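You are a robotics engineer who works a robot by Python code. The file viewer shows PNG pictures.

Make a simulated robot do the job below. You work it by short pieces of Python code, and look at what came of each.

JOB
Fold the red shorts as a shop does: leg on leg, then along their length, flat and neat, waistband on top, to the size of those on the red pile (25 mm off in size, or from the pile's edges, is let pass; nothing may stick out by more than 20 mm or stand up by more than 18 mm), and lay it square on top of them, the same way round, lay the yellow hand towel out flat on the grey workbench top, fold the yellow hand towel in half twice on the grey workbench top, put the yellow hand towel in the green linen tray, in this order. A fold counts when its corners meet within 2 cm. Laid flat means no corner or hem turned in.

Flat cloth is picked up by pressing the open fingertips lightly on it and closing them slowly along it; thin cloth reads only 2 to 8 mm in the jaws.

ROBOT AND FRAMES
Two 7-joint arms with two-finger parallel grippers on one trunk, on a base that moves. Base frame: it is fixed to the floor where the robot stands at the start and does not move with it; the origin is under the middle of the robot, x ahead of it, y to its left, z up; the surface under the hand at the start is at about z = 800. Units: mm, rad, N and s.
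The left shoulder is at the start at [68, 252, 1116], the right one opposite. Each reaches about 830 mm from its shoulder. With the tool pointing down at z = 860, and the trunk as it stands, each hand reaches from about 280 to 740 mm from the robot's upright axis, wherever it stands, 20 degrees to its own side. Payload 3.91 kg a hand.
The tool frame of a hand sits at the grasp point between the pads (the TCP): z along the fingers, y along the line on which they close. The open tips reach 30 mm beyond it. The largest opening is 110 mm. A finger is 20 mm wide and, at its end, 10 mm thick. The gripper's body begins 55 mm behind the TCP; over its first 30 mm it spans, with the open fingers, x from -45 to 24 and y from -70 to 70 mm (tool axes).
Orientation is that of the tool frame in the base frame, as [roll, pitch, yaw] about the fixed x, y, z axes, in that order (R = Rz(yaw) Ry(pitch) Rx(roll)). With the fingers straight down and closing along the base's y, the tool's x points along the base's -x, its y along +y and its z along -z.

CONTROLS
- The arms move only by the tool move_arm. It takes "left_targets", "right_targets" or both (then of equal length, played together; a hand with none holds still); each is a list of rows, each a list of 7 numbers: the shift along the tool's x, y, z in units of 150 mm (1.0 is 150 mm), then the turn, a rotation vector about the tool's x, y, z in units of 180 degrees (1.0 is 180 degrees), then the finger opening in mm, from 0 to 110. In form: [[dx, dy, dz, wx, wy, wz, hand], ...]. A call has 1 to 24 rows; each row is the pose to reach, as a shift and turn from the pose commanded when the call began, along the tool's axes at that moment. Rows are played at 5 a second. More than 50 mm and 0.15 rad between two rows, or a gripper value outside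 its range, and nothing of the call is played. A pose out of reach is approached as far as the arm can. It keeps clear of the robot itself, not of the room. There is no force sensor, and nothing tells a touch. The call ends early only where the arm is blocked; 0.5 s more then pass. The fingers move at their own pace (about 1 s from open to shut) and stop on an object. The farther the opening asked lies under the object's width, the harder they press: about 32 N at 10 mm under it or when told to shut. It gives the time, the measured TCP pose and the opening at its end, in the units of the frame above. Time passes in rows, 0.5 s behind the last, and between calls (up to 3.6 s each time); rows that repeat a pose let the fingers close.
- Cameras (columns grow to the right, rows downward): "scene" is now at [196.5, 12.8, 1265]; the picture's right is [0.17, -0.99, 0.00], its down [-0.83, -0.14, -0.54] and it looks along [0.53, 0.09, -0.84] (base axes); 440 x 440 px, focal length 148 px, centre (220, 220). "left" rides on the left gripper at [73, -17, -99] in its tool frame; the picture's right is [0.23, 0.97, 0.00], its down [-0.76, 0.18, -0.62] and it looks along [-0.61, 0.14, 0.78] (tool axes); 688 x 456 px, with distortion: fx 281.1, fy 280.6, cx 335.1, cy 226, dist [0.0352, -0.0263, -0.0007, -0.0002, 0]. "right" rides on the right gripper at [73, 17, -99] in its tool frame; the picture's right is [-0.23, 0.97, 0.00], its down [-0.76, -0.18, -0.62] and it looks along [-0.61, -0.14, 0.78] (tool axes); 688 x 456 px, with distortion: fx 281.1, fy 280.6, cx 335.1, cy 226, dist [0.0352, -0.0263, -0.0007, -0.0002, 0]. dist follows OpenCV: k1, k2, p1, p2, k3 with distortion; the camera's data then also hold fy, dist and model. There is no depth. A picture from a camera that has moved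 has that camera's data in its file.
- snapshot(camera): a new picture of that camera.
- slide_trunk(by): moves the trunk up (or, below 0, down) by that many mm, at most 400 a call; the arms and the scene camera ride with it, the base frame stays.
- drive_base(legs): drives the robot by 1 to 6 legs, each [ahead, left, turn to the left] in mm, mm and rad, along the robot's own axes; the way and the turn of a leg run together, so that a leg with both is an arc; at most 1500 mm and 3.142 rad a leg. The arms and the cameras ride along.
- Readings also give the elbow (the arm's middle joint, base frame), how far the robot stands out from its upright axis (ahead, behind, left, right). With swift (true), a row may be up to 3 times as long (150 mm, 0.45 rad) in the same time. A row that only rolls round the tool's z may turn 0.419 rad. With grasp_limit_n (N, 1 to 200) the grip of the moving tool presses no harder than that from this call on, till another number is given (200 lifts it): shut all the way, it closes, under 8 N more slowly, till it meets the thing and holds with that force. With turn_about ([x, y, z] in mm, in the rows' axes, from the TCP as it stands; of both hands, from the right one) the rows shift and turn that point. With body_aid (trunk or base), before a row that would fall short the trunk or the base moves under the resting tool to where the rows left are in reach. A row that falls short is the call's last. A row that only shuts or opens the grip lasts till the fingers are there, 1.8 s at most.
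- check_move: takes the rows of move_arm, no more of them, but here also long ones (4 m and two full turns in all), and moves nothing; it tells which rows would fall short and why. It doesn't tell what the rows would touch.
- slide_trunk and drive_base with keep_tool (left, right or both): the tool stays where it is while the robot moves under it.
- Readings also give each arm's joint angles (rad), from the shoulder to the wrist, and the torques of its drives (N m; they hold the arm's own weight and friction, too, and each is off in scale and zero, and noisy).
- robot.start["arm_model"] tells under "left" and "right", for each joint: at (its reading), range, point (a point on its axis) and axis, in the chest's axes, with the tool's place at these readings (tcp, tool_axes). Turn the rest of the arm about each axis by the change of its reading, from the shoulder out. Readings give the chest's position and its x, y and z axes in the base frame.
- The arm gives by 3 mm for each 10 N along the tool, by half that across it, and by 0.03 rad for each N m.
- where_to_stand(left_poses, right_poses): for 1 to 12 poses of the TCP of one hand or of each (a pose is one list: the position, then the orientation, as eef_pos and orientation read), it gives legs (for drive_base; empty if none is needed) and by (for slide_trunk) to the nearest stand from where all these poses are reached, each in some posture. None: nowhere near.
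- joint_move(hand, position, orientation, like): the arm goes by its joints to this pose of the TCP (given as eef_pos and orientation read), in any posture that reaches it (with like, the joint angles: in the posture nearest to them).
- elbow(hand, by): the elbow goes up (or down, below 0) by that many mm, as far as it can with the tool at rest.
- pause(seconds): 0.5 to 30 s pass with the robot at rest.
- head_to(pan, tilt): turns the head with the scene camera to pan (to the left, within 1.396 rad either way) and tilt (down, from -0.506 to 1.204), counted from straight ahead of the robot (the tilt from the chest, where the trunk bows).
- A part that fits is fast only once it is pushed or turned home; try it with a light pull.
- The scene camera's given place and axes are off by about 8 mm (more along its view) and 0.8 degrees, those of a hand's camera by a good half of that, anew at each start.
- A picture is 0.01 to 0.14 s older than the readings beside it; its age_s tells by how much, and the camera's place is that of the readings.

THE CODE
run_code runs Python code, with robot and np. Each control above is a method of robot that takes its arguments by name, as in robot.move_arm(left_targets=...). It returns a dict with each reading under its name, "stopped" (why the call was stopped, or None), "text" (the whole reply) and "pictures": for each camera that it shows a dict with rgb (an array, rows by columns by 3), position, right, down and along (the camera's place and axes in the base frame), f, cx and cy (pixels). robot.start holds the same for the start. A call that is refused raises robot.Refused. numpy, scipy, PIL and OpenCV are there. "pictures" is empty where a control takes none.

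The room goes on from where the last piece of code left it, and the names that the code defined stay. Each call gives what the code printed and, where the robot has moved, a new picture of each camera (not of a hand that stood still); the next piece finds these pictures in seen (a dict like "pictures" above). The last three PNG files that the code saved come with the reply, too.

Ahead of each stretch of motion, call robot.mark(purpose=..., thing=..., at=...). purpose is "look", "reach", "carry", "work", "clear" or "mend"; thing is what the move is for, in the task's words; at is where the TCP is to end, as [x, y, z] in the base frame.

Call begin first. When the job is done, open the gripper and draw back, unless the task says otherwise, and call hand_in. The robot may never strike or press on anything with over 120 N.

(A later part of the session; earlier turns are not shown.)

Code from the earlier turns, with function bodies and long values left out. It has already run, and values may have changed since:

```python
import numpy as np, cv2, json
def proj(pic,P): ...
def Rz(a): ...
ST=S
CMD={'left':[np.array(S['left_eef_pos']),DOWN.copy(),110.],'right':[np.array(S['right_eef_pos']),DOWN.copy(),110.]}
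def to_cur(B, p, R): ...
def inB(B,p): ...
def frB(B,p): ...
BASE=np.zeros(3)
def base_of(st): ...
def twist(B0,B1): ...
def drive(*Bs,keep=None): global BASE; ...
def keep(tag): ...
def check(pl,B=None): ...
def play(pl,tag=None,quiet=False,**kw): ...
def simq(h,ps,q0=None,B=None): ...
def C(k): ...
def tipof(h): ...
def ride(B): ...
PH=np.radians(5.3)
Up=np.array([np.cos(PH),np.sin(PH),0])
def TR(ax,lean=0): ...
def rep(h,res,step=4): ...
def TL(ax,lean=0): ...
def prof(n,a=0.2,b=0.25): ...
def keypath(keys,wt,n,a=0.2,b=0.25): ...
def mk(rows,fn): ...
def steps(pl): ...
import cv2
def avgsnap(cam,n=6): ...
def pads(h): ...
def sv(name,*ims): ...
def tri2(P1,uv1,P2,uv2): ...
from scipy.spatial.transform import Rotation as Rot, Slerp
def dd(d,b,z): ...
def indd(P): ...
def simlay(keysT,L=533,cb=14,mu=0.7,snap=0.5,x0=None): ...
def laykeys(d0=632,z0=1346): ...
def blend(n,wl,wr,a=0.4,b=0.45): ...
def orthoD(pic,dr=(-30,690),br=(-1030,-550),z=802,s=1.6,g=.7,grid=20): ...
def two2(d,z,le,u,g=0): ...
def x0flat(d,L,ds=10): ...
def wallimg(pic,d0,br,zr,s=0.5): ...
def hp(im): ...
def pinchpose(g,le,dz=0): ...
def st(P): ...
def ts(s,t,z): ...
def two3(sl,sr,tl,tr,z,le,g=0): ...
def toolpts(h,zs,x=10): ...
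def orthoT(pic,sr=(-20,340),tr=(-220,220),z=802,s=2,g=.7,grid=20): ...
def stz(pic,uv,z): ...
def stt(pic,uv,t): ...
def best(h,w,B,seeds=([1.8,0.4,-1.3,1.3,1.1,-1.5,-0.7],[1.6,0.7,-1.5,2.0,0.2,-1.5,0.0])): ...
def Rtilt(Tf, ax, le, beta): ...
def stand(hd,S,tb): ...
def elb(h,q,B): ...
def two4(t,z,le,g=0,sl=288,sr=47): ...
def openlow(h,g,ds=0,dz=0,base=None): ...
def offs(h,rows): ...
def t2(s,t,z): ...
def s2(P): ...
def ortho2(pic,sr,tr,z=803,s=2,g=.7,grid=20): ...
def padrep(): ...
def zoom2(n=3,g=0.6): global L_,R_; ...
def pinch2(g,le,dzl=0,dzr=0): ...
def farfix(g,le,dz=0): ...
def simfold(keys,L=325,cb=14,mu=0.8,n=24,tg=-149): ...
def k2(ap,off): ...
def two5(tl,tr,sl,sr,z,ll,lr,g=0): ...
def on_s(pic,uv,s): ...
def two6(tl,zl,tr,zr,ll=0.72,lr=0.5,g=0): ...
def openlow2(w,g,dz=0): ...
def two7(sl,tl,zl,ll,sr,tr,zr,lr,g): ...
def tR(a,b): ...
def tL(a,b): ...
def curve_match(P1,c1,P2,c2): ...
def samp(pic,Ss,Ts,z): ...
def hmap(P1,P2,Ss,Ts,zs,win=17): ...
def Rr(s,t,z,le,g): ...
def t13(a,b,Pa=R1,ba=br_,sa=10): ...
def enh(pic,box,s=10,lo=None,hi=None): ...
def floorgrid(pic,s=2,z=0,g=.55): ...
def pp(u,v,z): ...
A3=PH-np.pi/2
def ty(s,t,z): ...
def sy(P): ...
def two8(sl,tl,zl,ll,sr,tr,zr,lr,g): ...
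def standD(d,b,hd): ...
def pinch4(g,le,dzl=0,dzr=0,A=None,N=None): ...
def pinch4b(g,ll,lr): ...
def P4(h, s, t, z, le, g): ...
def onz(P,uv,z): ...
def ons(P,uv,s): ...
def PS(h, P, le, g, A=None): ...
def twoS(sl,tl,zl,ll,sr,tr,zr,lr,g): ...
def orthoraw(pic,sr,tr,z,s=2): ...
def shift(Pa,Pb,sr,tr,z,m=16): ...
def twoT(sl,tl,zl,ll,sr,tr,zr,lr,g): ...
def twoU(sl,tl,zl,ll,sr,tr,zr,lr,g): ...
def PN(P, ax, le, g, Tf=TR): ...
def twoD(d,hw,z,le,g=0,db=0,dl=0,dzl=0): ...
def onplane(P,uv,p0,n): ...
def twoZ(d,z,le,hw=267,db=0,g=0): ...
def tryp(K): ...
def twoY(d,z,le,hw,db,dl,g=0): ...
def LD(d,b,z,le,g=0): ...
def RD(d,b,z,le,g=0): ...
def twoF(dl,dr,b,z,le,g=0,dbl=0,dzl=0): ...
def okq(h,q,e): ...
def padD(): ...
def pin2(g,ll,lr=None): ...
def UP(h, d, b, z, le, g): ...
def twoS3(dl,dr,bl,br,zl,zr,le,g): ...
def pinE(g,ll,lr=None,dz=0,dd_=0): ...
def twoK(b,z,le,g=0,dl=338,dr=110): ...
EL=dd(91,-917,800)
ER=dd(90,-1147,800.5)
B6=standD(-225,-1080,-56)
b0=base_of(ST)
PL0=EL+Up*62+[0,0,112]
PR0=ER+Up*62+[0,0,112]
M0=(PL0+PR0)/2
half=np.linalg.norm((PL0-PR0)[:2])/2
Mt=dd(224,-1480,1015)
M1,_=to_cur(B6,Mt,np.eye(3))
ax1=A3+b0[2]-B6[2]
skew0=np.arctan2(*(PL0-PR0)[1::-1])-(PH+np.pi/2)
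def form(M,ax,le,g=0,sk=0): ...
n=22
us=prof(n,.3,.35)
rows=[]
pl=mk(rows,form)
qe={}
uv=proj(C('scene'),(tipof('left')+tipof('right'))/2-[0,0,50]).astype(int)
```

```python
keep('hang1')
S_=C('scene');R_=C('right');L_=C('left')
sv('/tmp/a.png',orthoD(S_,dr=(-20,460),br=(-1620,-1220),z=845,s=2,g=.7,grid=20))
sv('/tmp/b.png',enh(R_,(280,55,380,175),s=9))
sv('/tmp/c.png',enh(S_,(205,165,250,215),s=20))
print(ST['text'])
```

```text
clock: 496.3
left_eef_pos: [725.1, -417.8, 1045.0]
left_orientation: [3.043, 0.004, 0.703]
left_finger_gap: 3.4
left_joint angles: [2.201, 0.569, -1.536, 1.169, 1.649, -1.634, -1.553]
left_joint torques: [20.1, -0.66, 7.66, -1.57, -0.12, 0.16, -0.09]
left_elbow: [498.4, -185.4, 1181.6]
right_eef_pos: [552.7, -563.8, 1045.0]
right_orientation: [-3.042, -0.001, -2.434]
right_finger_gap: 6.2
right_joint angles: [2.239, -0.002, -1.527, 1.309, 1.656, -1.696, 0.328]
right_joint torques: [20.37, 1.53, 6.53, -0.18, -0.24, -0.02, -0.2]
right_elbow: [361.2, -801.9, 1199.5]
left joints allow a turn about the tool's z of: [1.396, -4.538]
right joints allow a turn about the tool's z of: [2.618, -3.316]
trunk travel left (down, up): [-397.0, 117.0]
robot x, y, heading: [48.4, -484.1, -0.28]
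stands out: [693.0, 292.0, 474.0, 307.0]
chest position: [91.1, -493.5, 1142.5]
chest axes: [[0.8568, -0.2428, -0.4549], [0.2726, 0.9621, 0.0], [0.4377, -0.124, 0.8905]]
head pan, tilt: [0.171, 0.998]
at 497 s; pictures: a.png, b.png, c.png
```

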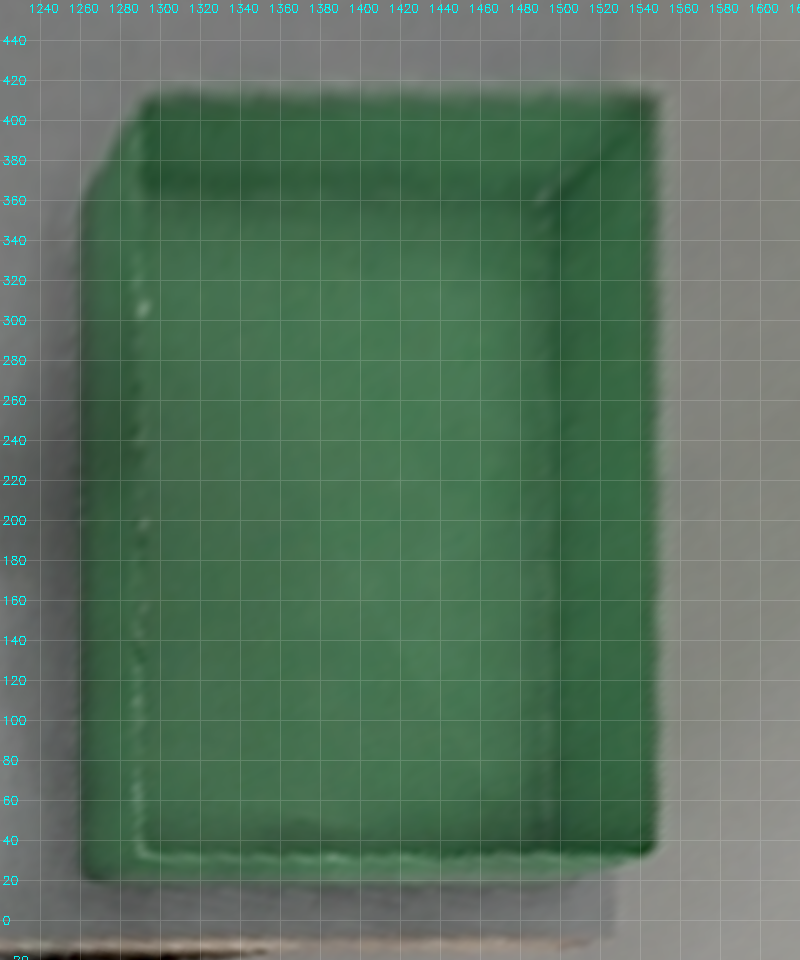

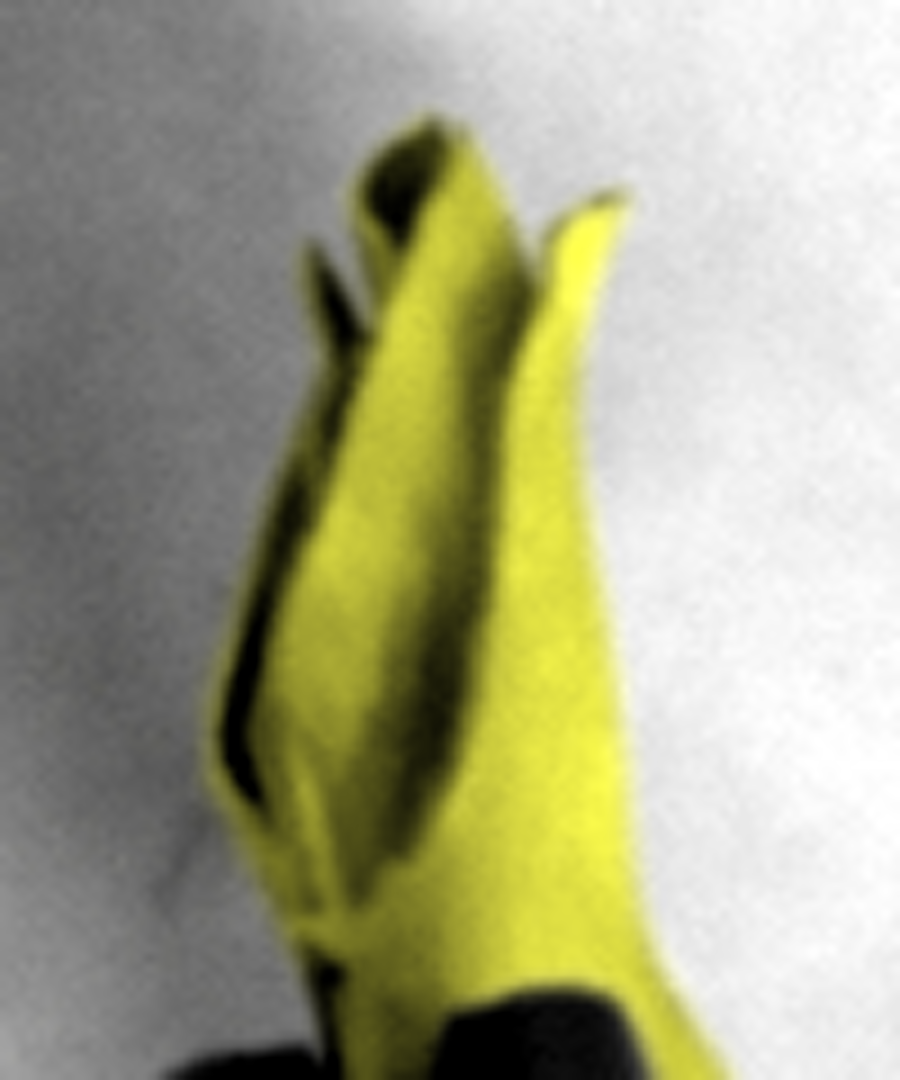

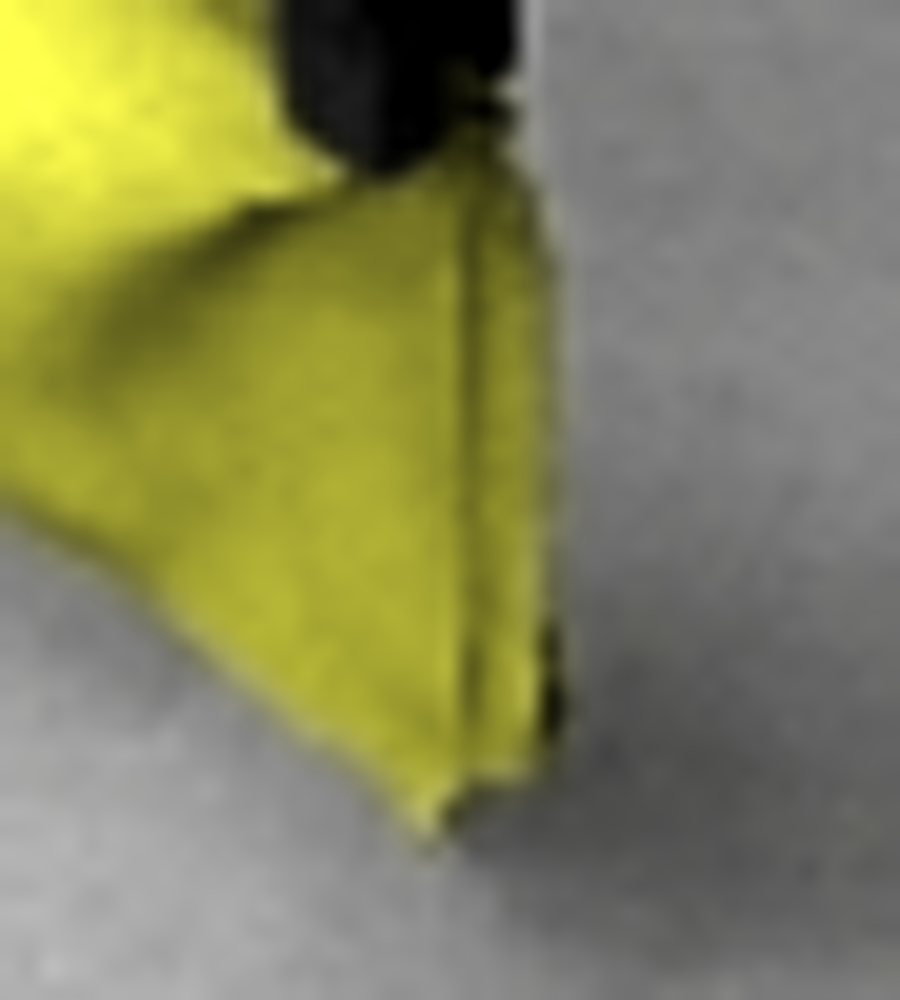

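```python
for a,b in [((349.4,76.7),(226.5,207.5)),((329,68.5),(231,204)),((314.5,82),(232.5,201.5))]:
    P,e=tri2(R_,a,S_,b);print(indd(P),round(e,1))
b0=base_of(ST);tw=twist(b0,B6);print('leg',np.round(tw,3))
def along(b0,tw,s):
    th=tw[2]*s;k=1 if abs(th)<1e-6 else np.sin(th/2)/(th/2)
    v=k*Rz(th/2)@np.array([tw[0]*s,tw[1]*s,0]);v=Rz(b0[2])@v
    return np.array([b0[0]+v[0],b0[1]+v[1],b0[2]+th])
for s in np.linspace(0,1,6):
    B=along(b0,tw,s)
    print(round(s,1),'base',indd([B[0],B[1],0])[:2],'tips',[indd(frB(B,inB(b0,tipof(h))))[:2].tolist() for h in('left','right')],'elb',[indd(frB(B,inB(b0,np.array(ST[h+'_elbow'])))).tolist() for h in('left','right')])
```

```text
[  204.7 -1072.8   867. ] 2.8
[  203.  -1089.3   883.8] 1.0
[  218.8 -1098.2   876.3] 0.8
leg [135.98 -85.38  -0.61]
0.0 base [-277.3 -930.8] tips [[410.2, -935.2], [225.2, -1064.6]] elb [[204.4, -680.4, 1181.6], [10.8, -1281.6, 1199.5]]
0.2 base [-259.7 -957.6] tips [[422.2, -1045.5], [222.8, -1151.5]] elb [[248.8, -767.6, 1181.6], [-16.3, -1340.8, 1199.5]]
0.4 base [-245.5 -986.4] tips [[420.7, -1156.5], [209.9, -1237.4]] elb [[282.4, -859.5, 1181.6], [-50.4, -1396.3, 1199.5]]
0.6 base [ -234.9 -1016.7] tips [[405.7, -1266.4], [186.7, -1321.2]] elb [[304.5, -954.8, 1181.6], [-91.0, -1447.2, 1199.5]]
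0.8 base [ -228. -1048.] tips [[377.5, -1373.7], [153.4, -1401.5]] elb [[314.9, -1052.2, 1181.6], [-137.5, -1492.9, 1199.5]]
1.0 base [ -225. -1080.] tips [[336.5, -1476.8], [110.7, -1477.1]] elb [[313.4, -1150.0, 1181.6], [-189.2, -1532.5, 1199.5]]
at 497 s; pictures: none, as the robot has not moved
```

```python
robot.mark(purpose='carry',thing='yellow hand towel',at=[float(x) for x in ride(B6)['right'][0]])
r=drive(B6)
print(indd([BASE[0],BASE[1],0]),np.degrees(BASE[2]-PH))
padD()
for c in ('scene','left','right'): seen[c]=avgsnap(c,6)
keep('overtray')
S_=C('scene');R_=C('right');L_=C('left')
sv('/tmp/a.png',orthoD(S_,dr=(-20,460),br=(-1620,-1220),z=845,s=1.6,g=.7,grid=20),orthoD(R_,dr=(-20,460),br=(-1620,-1220),z=845,s=1.6,g=.7,grid=20),orthoD(L_,dr=(-20,460),br=(-1620,-1220),z=845,s=1.6,g=.7,grid=20))
uv=proj(C('scene'),(tipof('left')+tipof('right'))/2-[0,0,50]).astype(int);print(uv)
sv('/tmp/b.png',enh(C('scene'),(uv[0]-60,uv[1]-45,uv[0]+60,uv[1]+65),s=9))
```

```text
t 499.1 stopped None
left pos [ 708.3 -963.2 1045. ] err [-0.3 -0.9  0.3] gap 3.4 q [2.2, 0.57, -1.54, 1.17, 1.65, -1.63, -1.55]
right pos [ 480.3 -984.1 1044. ] err [ 0.7 -0.4 -0.7] gap 6.2 q [2.24, -0.0, -1.53, 1.31, 1.66, -1.7, 0.33]
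[ -222.5 -1078.7     0. ] -55.96100735652751
left [[341.4, -1478.9, 1015.3], [341.4, -1475.6, 1015.0]] [ -2.2   2.8 -11.7] gap 3.4 [-0.  0.  0.]
right [[112.6, -1480.0, 1014.4], [112.5, -1473.8, 1013.8]] [-1.1  3.9 -6.1] gap 6.2 [0.   0.   0.01]
[198 165]
at 501 s; pictures: scene, right, left, a.png, b.png
```

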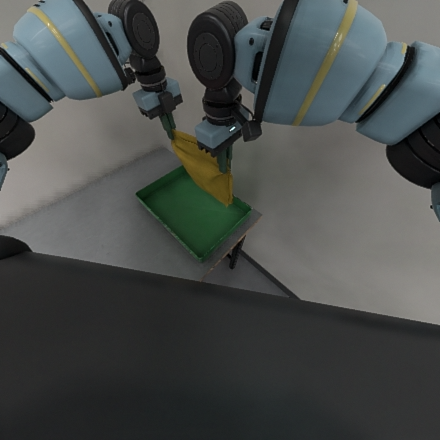

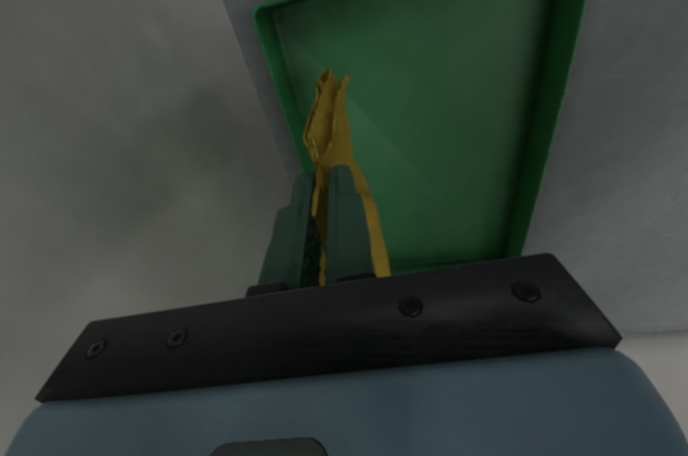

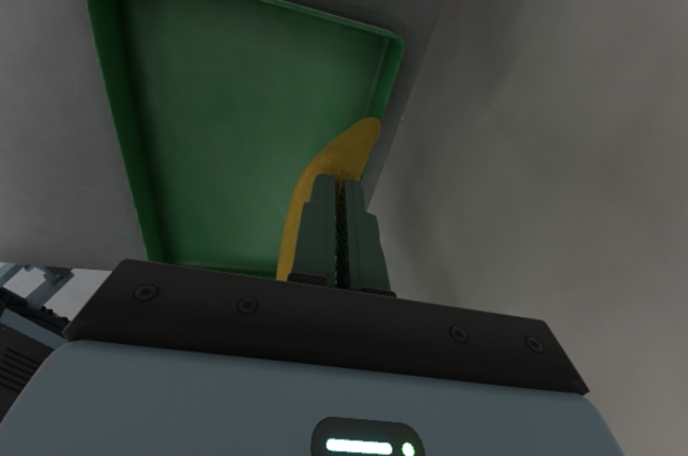

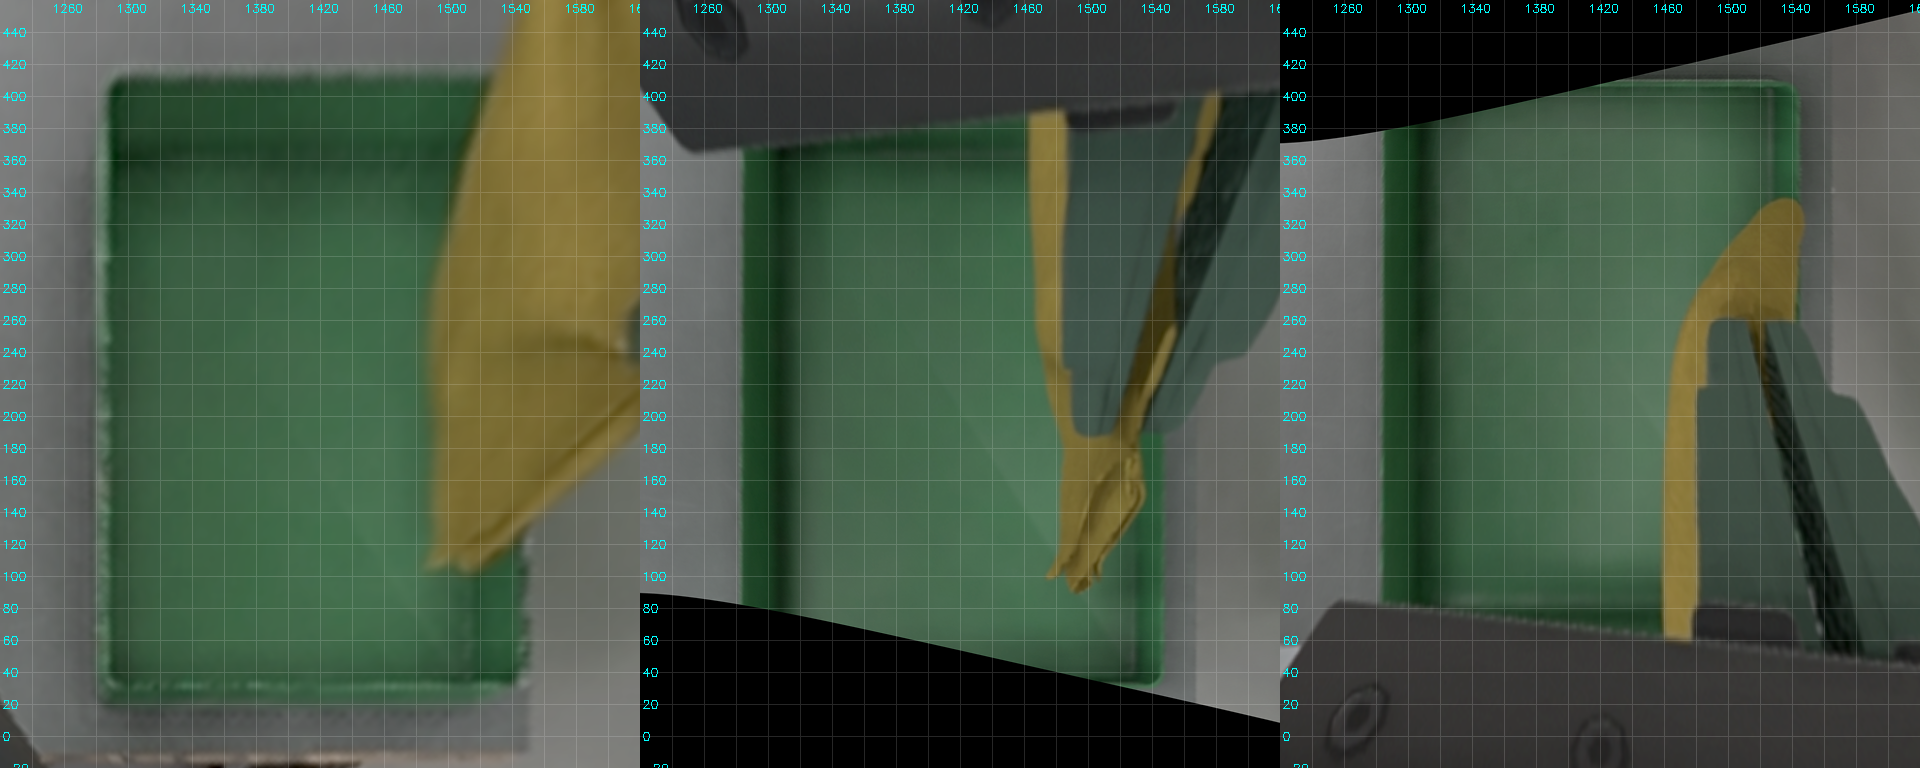

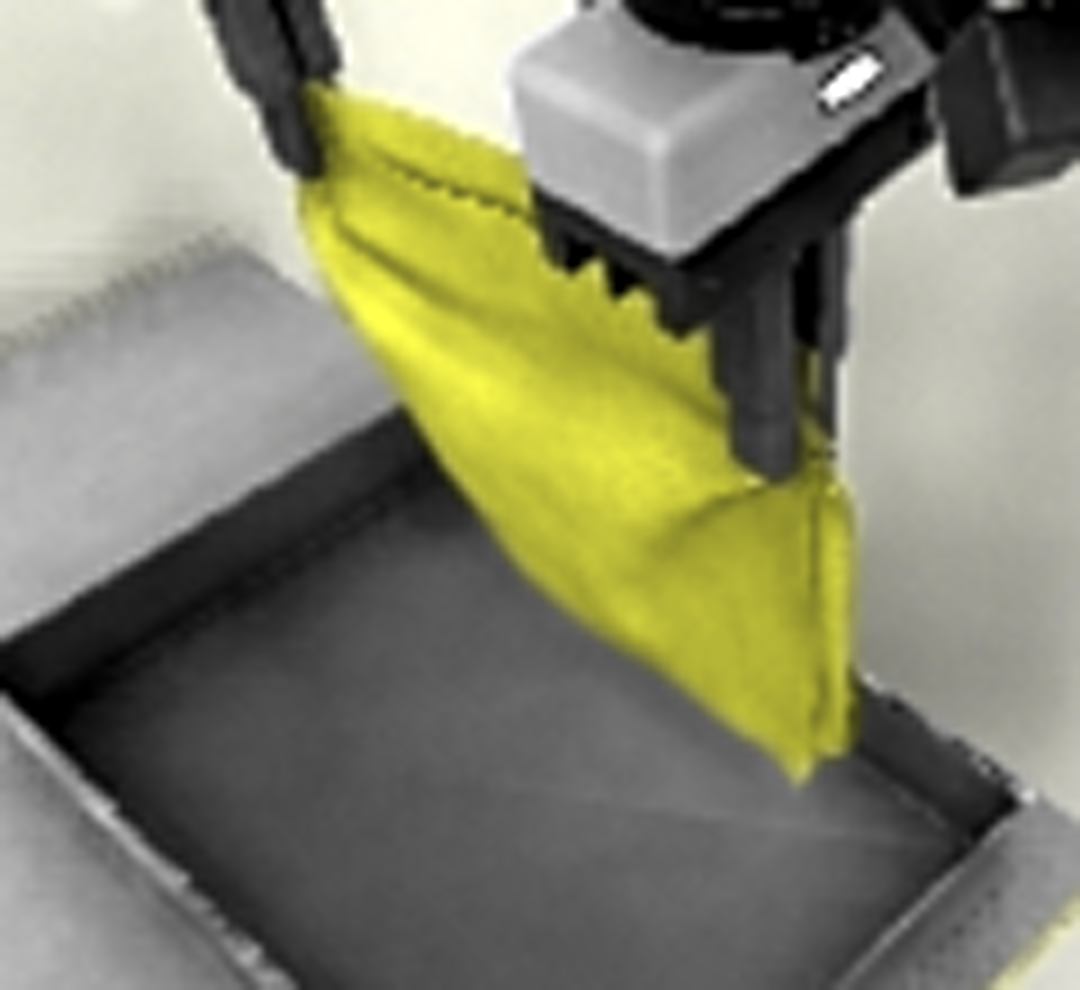

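```python
for c in ('scene','left','right'): seen[c]=avgsnap(c,10)
S_=C('scene');R_=C('right');L_=C('left')
box=(165,120,250,215);s=12
im=enh(S_,box,s=s)
def dot(im,uv,box,s,col):
    cv2.circle(im,(int((uv[0]-box[0]+.5)*s),int((uv[1]-box[1]+.5)*s)),4,col,-1)
for h in('left','right'):
    for p in pads(h): dot(im,proj(S_,p),box,s,(255,0,0))
for z in (900,890,880,870,860):
    dot(im,proj(S_,onz(R_,(349.4,76.7),z)),box,s,(0,0,255))
    dot(im,proj(S_,onz(R_,(329,68.5),z)),box,s,(0,200,0))
    dot(im,proj(S_,onz(R_,(314.5,82),z)),box,s,(255,0,255))
    dot(im,proj(S_,onz(L_,(375,118),z)),box,s,(0,255,255))
    print(z,indd(onz(R_,(349.4,76.7),z)),indd(onz(R_,(329,68.5),z)),indd(onz(R_,(314.5,82),z)),indd(onz(L_,(375,118),z)),indd(onz(L_,(380,124),z)))
sv('/tmp/a.png',im)
sv('/tmp/b.png',orthoD(R_,dr=(0,440),br=(-1580,-1260),z=804,s=2.2,g=.6,grid=20),orthoD(L_,dr=(0,440),br=(-1580,-1260),z=804,s=2.2,g=.6,grid=20))
sv('/tmp/c.png',enh(R_,(280,55,380,175),s=8))
```

```text
900 [   89.  -1467.7   900. ] [   80.4 -1481.9   900. ] [   87.2 -1495.4   900. ] [  351.3 -1520.4   900. ] [  347.2 -1526.4   900. ]
890 [   91.  -1468.7   890. ] [   82.  -1483.5   890. ] [   89.1 -1497.5   890. ] [  348.5 -1523.5   890. ] [  344.2 -1529.8   890. ]
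880 [   93.  -1469.6   880. ] [   83.6 -1485.    880. ] [   90.9 -1499.6   880. ] [  345.6 -1526.6   880. ] [  341.2 -1533.2   880. ]
870 [   94.9 -1470.6   870. ] [   85.2 -1486.5   870. ] [   92.8 -1501.7   870. ] [  342.7 -1529.7   870. ] [  338.2 -1536.5   870. ]
860 [   96.9 -1471.5   860. ] [   86.8 -1488.1   860. ] [   94.7 -1503.8   860. ] [  339.9 -1532.9   860. ] [  335.1 -1539.9   860. ]
at 501 s; pictures: a.png, b.png, c.png
```

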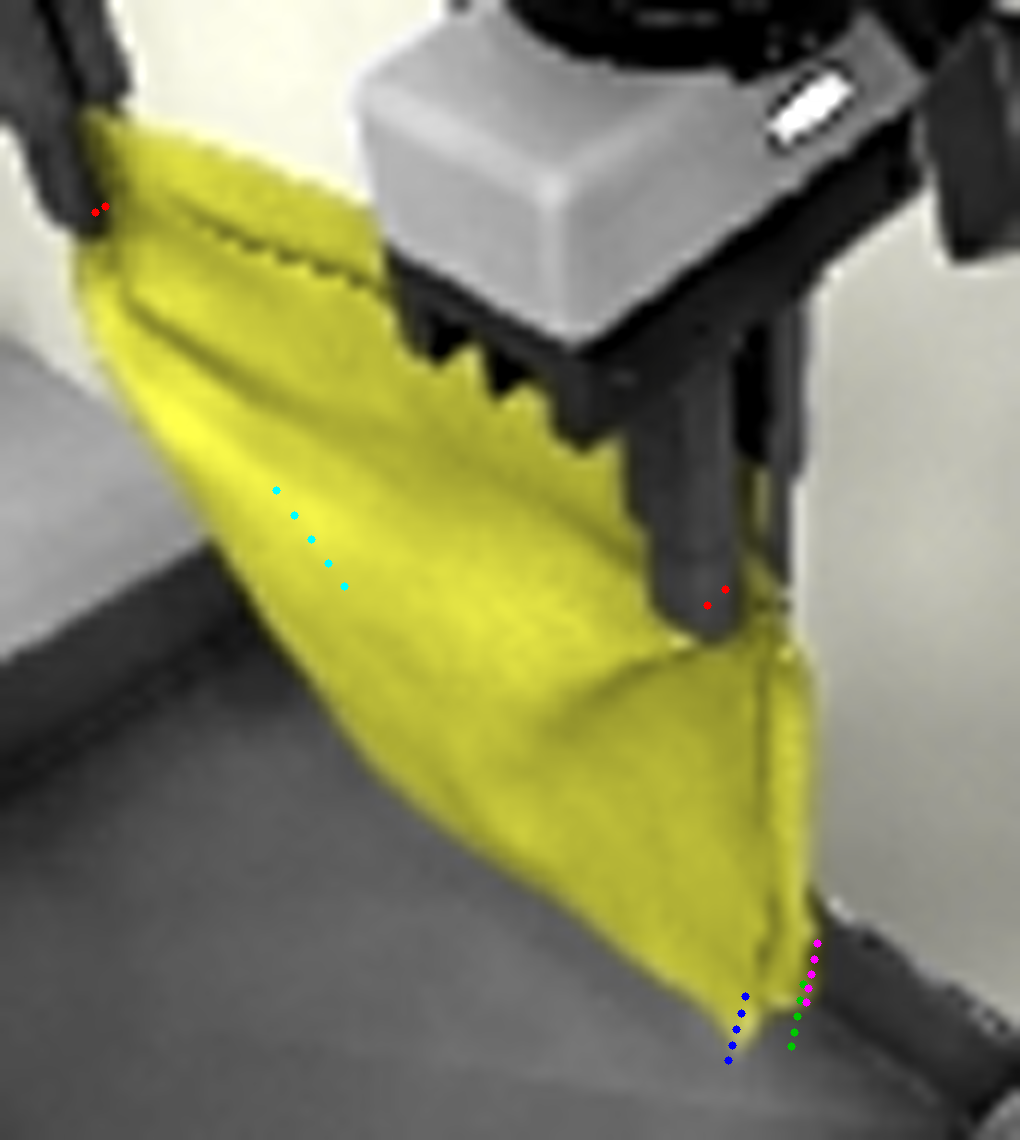

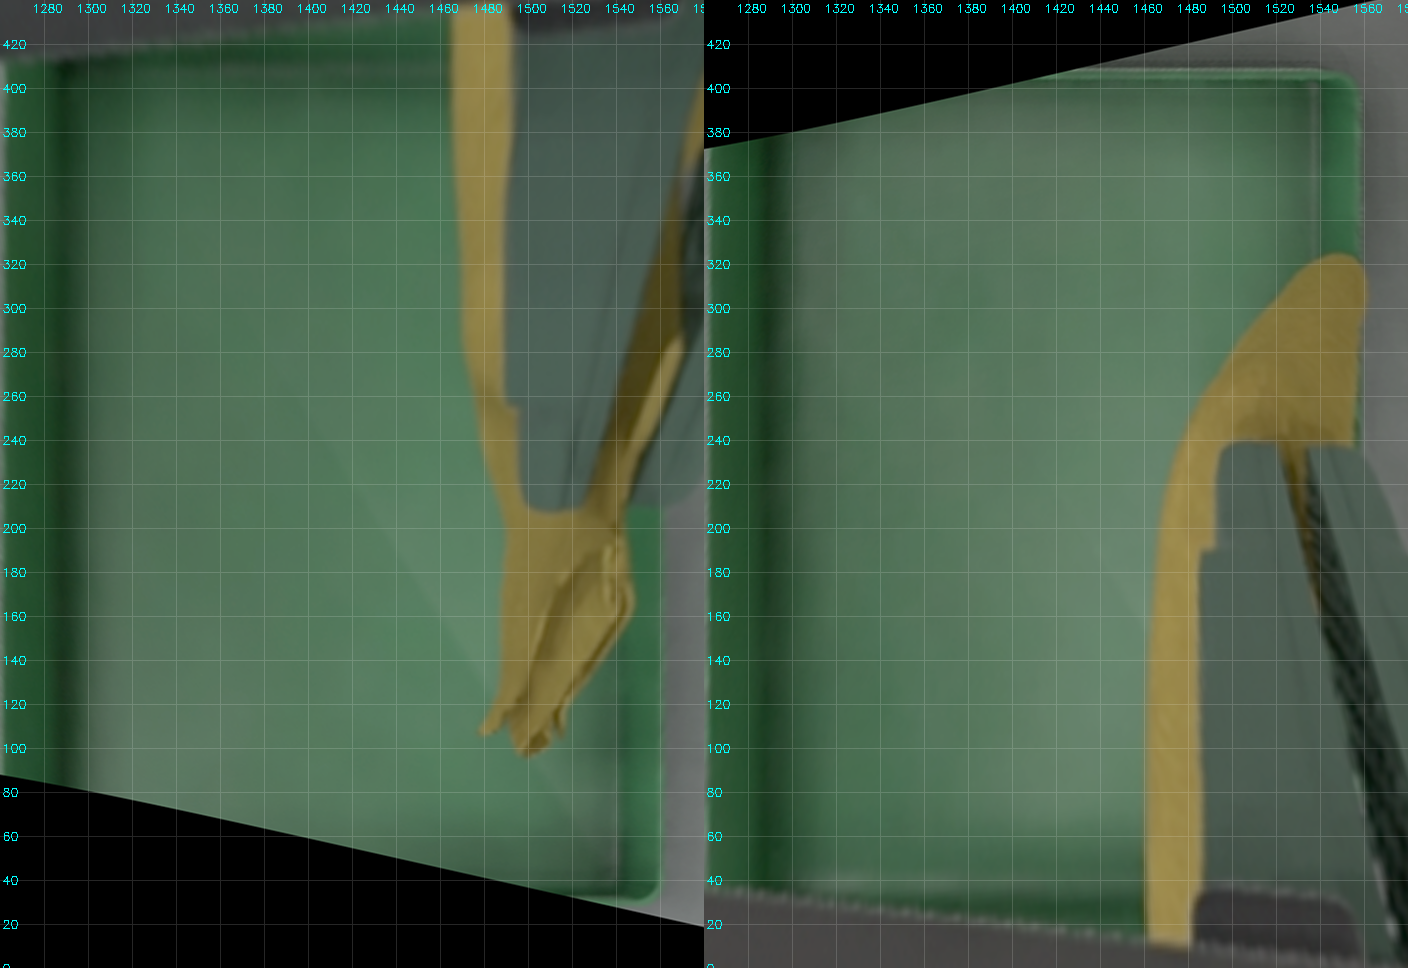

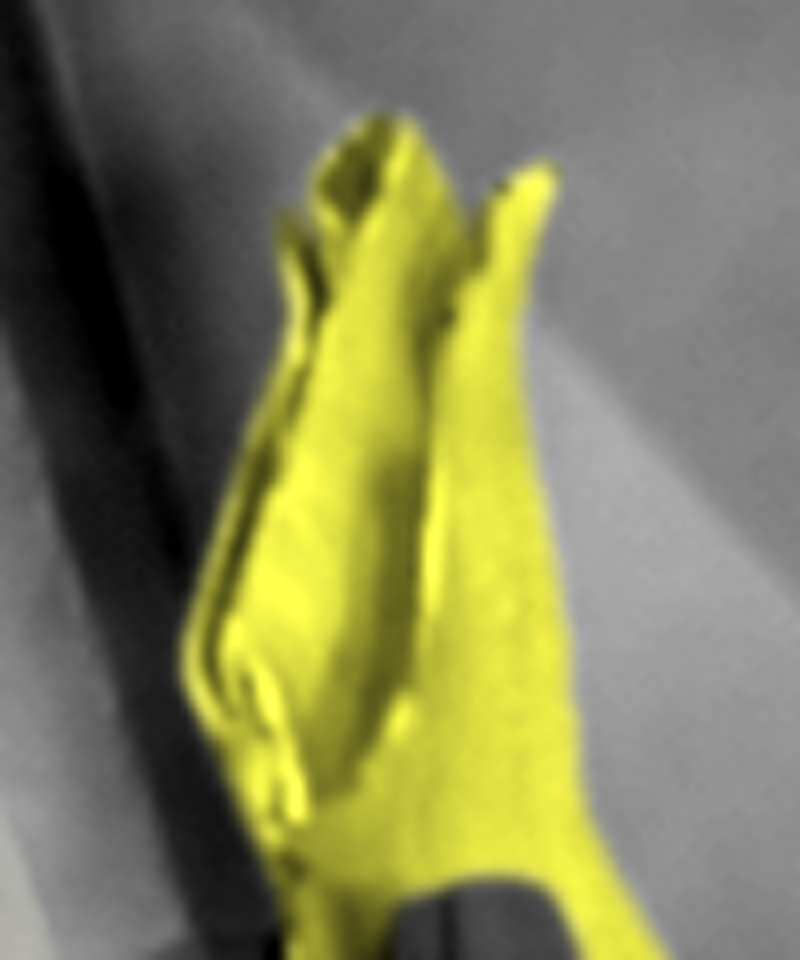

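```python
import matplotlib; matplotlib.use('Agg'); import matplotlib.pyplot as plt
def simpath(keys,L,off=0,mu=.7):
    K=np.array(keys,float); d=np.r_[0,np.cumsum(np.linalg.norm(np.diff(K[:,:2],axis=0),axis=1))]; T=d/80
    kt=np.c_[T,-K[:,0],K[:,1]-4,K[:,2]+off*np.clip((K[:,1]-850)/80,0,1)]
    return simlay(kt,L=L,cb=14,mu=mu,snap=.3)
kR=[(-1480,1014,.1),(-1505,982,.1),(-1511,962,.1),(-1495,946,.11),(-1468,927,.13),(-1420,880,.17),(-1385,838,.18),(-1371,812,.15)]
fig,ax=plt.subplots(1,3,figsize=(18,7))
for a,(L,off) in zip(ax,[(142,-.5),(135,0),(125,.2)]):
    o=simpath(kR,L,off)
    for t,X in o: a.plot(X[:,0],X[:,1]-26,'-')
    a.set_aspect('equal');a.grid();a.set_title(str((L,off,o[-1][1][-1].round())))
    a.plot([1289,1289,1541,1541],[845,804,804,845],'g')
plt.tight_layout();plt.savefig('/tmp/a.png',dpi=80);plt.close()
```

```text
Traceback (most recent call last):
  File "code371", line 2, in <module>
    import matplotlib; matplotlib.use('Agg'); import matplotlib.pyplot as plt
    ^^^^^^^^^^^^^^^^^
ModuleNotFoundError: No module named 'matplotlib'
at 501 s; pictures: none, as the robot has not moved
```

```python
def simpath(keys,L,off=0,mu=.7):
    K=np.array(keys,float); d=np.r_[0,np.cumsum(np.linalg.norm(np.diff(K[:,:2],axis=0),axis=1))]; T=d/80
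    kt=np.c_[T,-K[:,0],K[:,1]-4,K[:,2]+off*np.clip((K[:,1]-850)/80,0,1)]
    return simlay(kt,L=L,cb=14,mu=mu,snap=.3)
def drawsim(o,s=2.2):
    im=np.full((int(240*s),int(290*s),3),255,np.uint8)
    f=lambda X:np.int32(np.c_[(X[:,0]-1270)*s,(1030-X[:,1])*s])
    for i,(t,X) in enumerate(o): cv2.polylines(im,[f(X-[0,26])],False,(int(255*i/len(o)),60,int(255-255*i/len(o))),1,cv2.LINE_AA)
    cv2.polylines(im,[f(np.array([[1289,845],[1289,804],[1541,804],[1541,845]]))],False,(0,150,0),2)
    cv2.putText(im,str(o[-1][1][-1].round()),(5,15),0,.5,(0,0,0));return im
kR=[(-1480,1014,.1),(-1505,982,.1),(-1511,962,.1),(-1495,946,.11),(-1468,927,.13),(-1420,880,.17),(-1385,838,.18),(-1371,812,.15)]
sv('/tmp/a.png',*[drawsim(simpath(kR,L,off)) for L,off in[(142,-.5),(135,0),(125,.2)]])
```

```text
at 501 s; pictures: a.png
```

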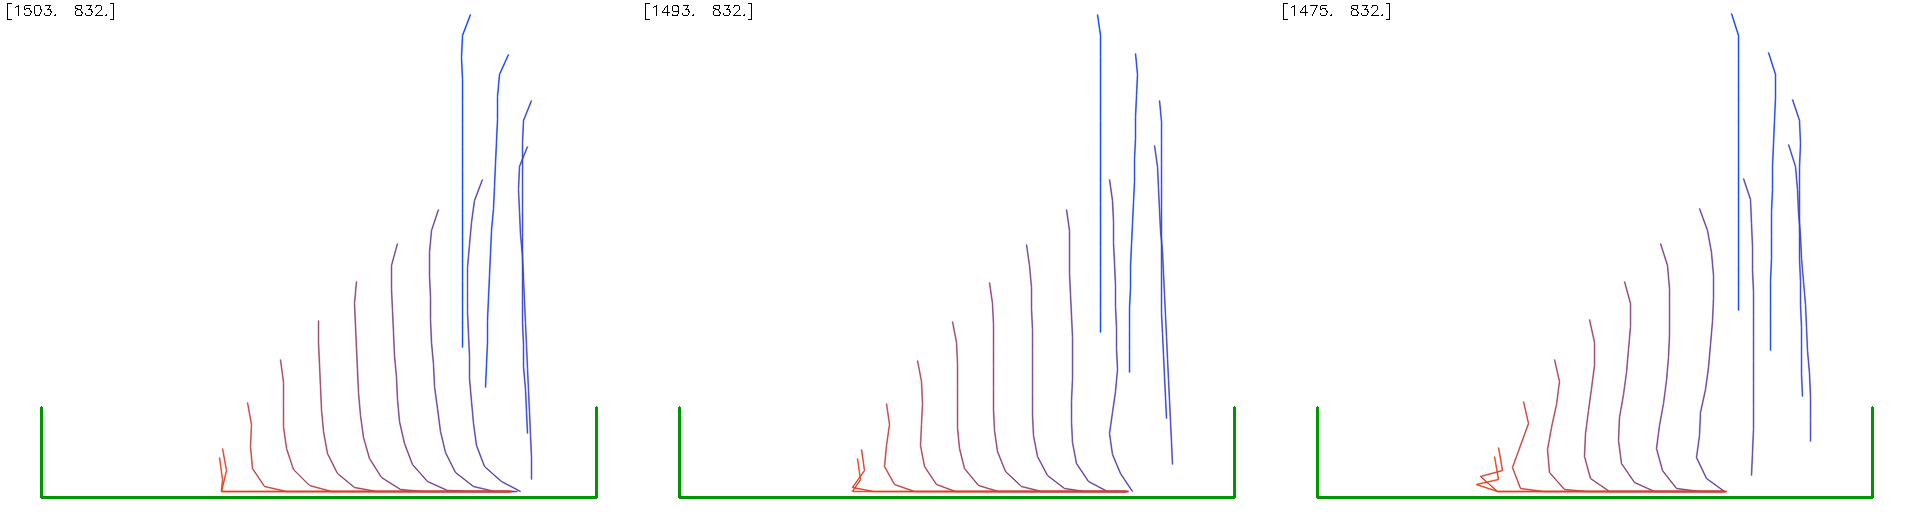

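```python
def wtip(w): return w[0]+30*w[1][:,2]
print(indd(wtip(CMD['left'])),indd(wtip(CMD['right'])))
def formB(dm,bl,br,z,le,g=0):
    sk=np.arcsin((bl-br)/(2*half))
    return form(dd(dm,(bl+br)/2,z),A3+sk,le,g)
pl0,pr0=indd(wtip(CMD['left'])),indd(wtip(CMD['right']))
k0=((pl0[0]+pr0[0])/2,pl0[1]-2,pr0[1]-2,1015,.1)
KL=[k0,(224,-1484,-1502,985,.1),(222,-1488,-1517,962,.1),(222,-1486,-1510,946,.1),(222,-1473,-1487,931,.11),(222,-1438,-1443,890,.14)]
rows=keypath(KL,[1,.5,.5,1,100],15,a=.2,b=.25)
pl=mk(rows,formB)
print(np.round(rows,2))
print([ (np.linalg.norm(formB(*k0)[i][0]-CMD[h][0]).round(1),Rot.from_matrix(formB(*k0)[i][1]@CMD[h][1].T).magnitude().round(3)) for i,h in enumerate(('left','right'))])
steps(pl);check(pl)
KL2=[KL[-1],(222,-1391,-1392,838,.18),(222,-1368,-1368,814,.15)]
pl2=mk(keypath(KL2,[1,.5,.5,1,100],9),formB)
for h in pl:
    res=simq(h,pl[h]+pl2[h]);q=rep(h,res);print([indd(elb(h,q_,base_of(ST))).tolist() for q_,e in res[::5]])
```

```text
[  341.9 -1476.4  1014.8] [  111.9 -1476.5  1014.8]
[[  226.63 -1478.92 -1480.77  1012.34     0.1 ]
 [  225.9  -1480.31 -1486.82  1005.02     0.1 ]
 [  224.93 -1482.19 -1494.7    994.96     0.1 ]
 [  223.94 -1484.12 -1502.48   984.34     0.1 ]
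 [  222.75 -1486.5  -1511.46   973.65     0.1 ]
 [  222.   -1487.99 -1516.97   962.82     0.1 ]
 [  222.   -1487.07 -1513.52   951.43     0.1 ]
 [  222.   -1483.72 -1505.04   941.58     0.1 ]
 [  222.   -1475.22 -1490.45   933.32     0.11]
 [  222.   -1467.37 -1478.64   924.45     0.11]
 [  222.   -1459.54 -1467.7    915.32     0.12]
 [  222.   -1451.63 -1457.64   906.06     0.13]
 [  222.   -1444.6  -1449.63   897.79     0.13]
 [  222.   -1439.74 -1444.66   892.05     0.14]
 [  222.   -1438.   -1443.     890.       0.14]]
Traceback (most recent call last):
  File "code373", line 13, in <module>
    print([ (np.linalg.norm(formB(*k0)[i][0]-CMD[h][0]).round(1),Rot.from_matrix(formB(*k0)[i][1]@CMD[h][1].T).magnitude().round(3)) for i,h in enumerate(('left','right'))])
                                                                 ^^^^^^^^^^^^^^^^^^^^^^^^^^^^^^^^^^^^^^^^^^^^^^^^^^^^^^^^^^^^^^^
AttributeError: 'float' object has no attribute 'round'
at 501 s; pictures: none, as the robot has not moved
```

```python
print([ (round(float(np.linalg.norm(formB(*k0)[i][0]-CMD[h][0])),1),round(float(Rot.from_matrix(formB(*k0)[i][1]@CMD[h][1].T).magnitude()),3)) for i,h in enumerate(('left','right'))])
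steps(pl);check(pl)
KL2=[KL[-1],(222,-1391,-1392,838,.18),(222,-1368,-1368,814,.15)]
pl2=mk(keypath(KL2,[1,.5,.5,1,100],9),formB)
for h in pl:
    res=simq(h,pl[h]+pl2[h]);q=rep(h,res);print([indd(elb(h,q_,base_of(ST))).tolist() for q_,e in res[::5]])
```

```text
[(0.1, 0.0), (0.0, 0.0)]
left rows 15 max step 12.3 mm 0.029 rad
right rows 15 max step 17.0 mm 0.029 rad
rows 15 | every row is in reach
left maxerr 0.0 minmargin [0.77 0.96 0.91 0.83 1.22 0.38 1.45] maxstep 0.05 end [ 1.88  0.95 -1.65  1.68  1.43 -1.22 -1.41]
[[316.1, -1151.6, 1180.2], [315.9, -1157.0, 1158.2], [333.6, -1122.4, 1135.2], [344.3, -1092.0, 1121.7], [353.9, -1043.7, 1102.2]]
right maxerr 0.0 minmargin [0.73 0.25 0.79 1.02 1.21 0.31 2.31] maxstep 0.07 end [ 1.94 -0.16 -1.78  1.48  1.37 -1.47  0.7 ]
[[-186.2, -1531.4, 1198.1], [-198.9, -1546.5, 1170.3], [-185.7, -1538.7, 1148.7], [-174.0, -1529.5, 1135.2], [-151.7, -1507.1, 1109.0]]
at 501 s; pictures: scene
```

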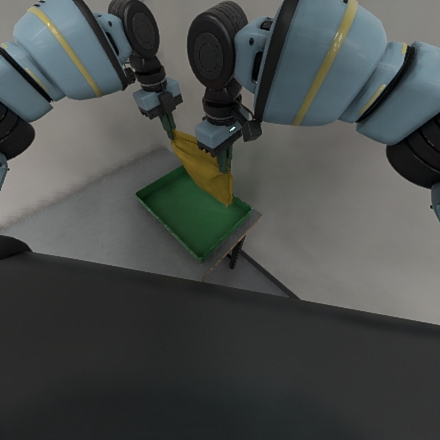

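```python
robot.mark(purpose='carry',thing='yellow hand towel',at=[float(x) for x in pl['right'][-1][0]])
r=play(pl)
padD()
for c in ('scene','left','right'): seen[c]=avgsnap(c,6)
S_=C('scene');R_=C('right');L_=C('left')
sv('/tmp/a.png',enh(L_,(270,80,470,260),s=5),enh(R_,(200,80,400,260),s=5))
uv=proj(C('scene'),(tipof('left')+tipof('right'))/2-[0,0,30]).astype(int);print(uv)
sv('/tmp/b.png',enh(C('scene'),(uv[0]-60,uv[1]-45,uv[0]+60,uv[1]+55),s=9))
```

```text
t 504.9 stopped None
left pos [ 699.4 -922.1  918.7] err [-0.3 -0.7 -0.7] gap 3.4 q [2.0, 0.75, -1.59, 1.47, 1.52, -1.38, -1.42]
right pos [ 470.6 -947.8  918.7] err [-0.6 -0.2 -0.7] gap 6.2 q [2.05, -0.02, -1.67, 1.46, 1.47, -1.53, 0.48]
left [[336.6, -1438.4, 889.2], [336.6, -1435.0, 888.8]] [ -1.5  -1.3 -11.2] gap 3.4 [-0. -0.  0.]
right [[106.6, -1444.1, 889.4], [106.4, -1438.0, 888.6]] [-1.1  0.9 -5.5] gap 6.2 [ 0.   -0.    0.01]
[195 194]
at 505 s; pictures: scene, right, left, a.png, b.png
```

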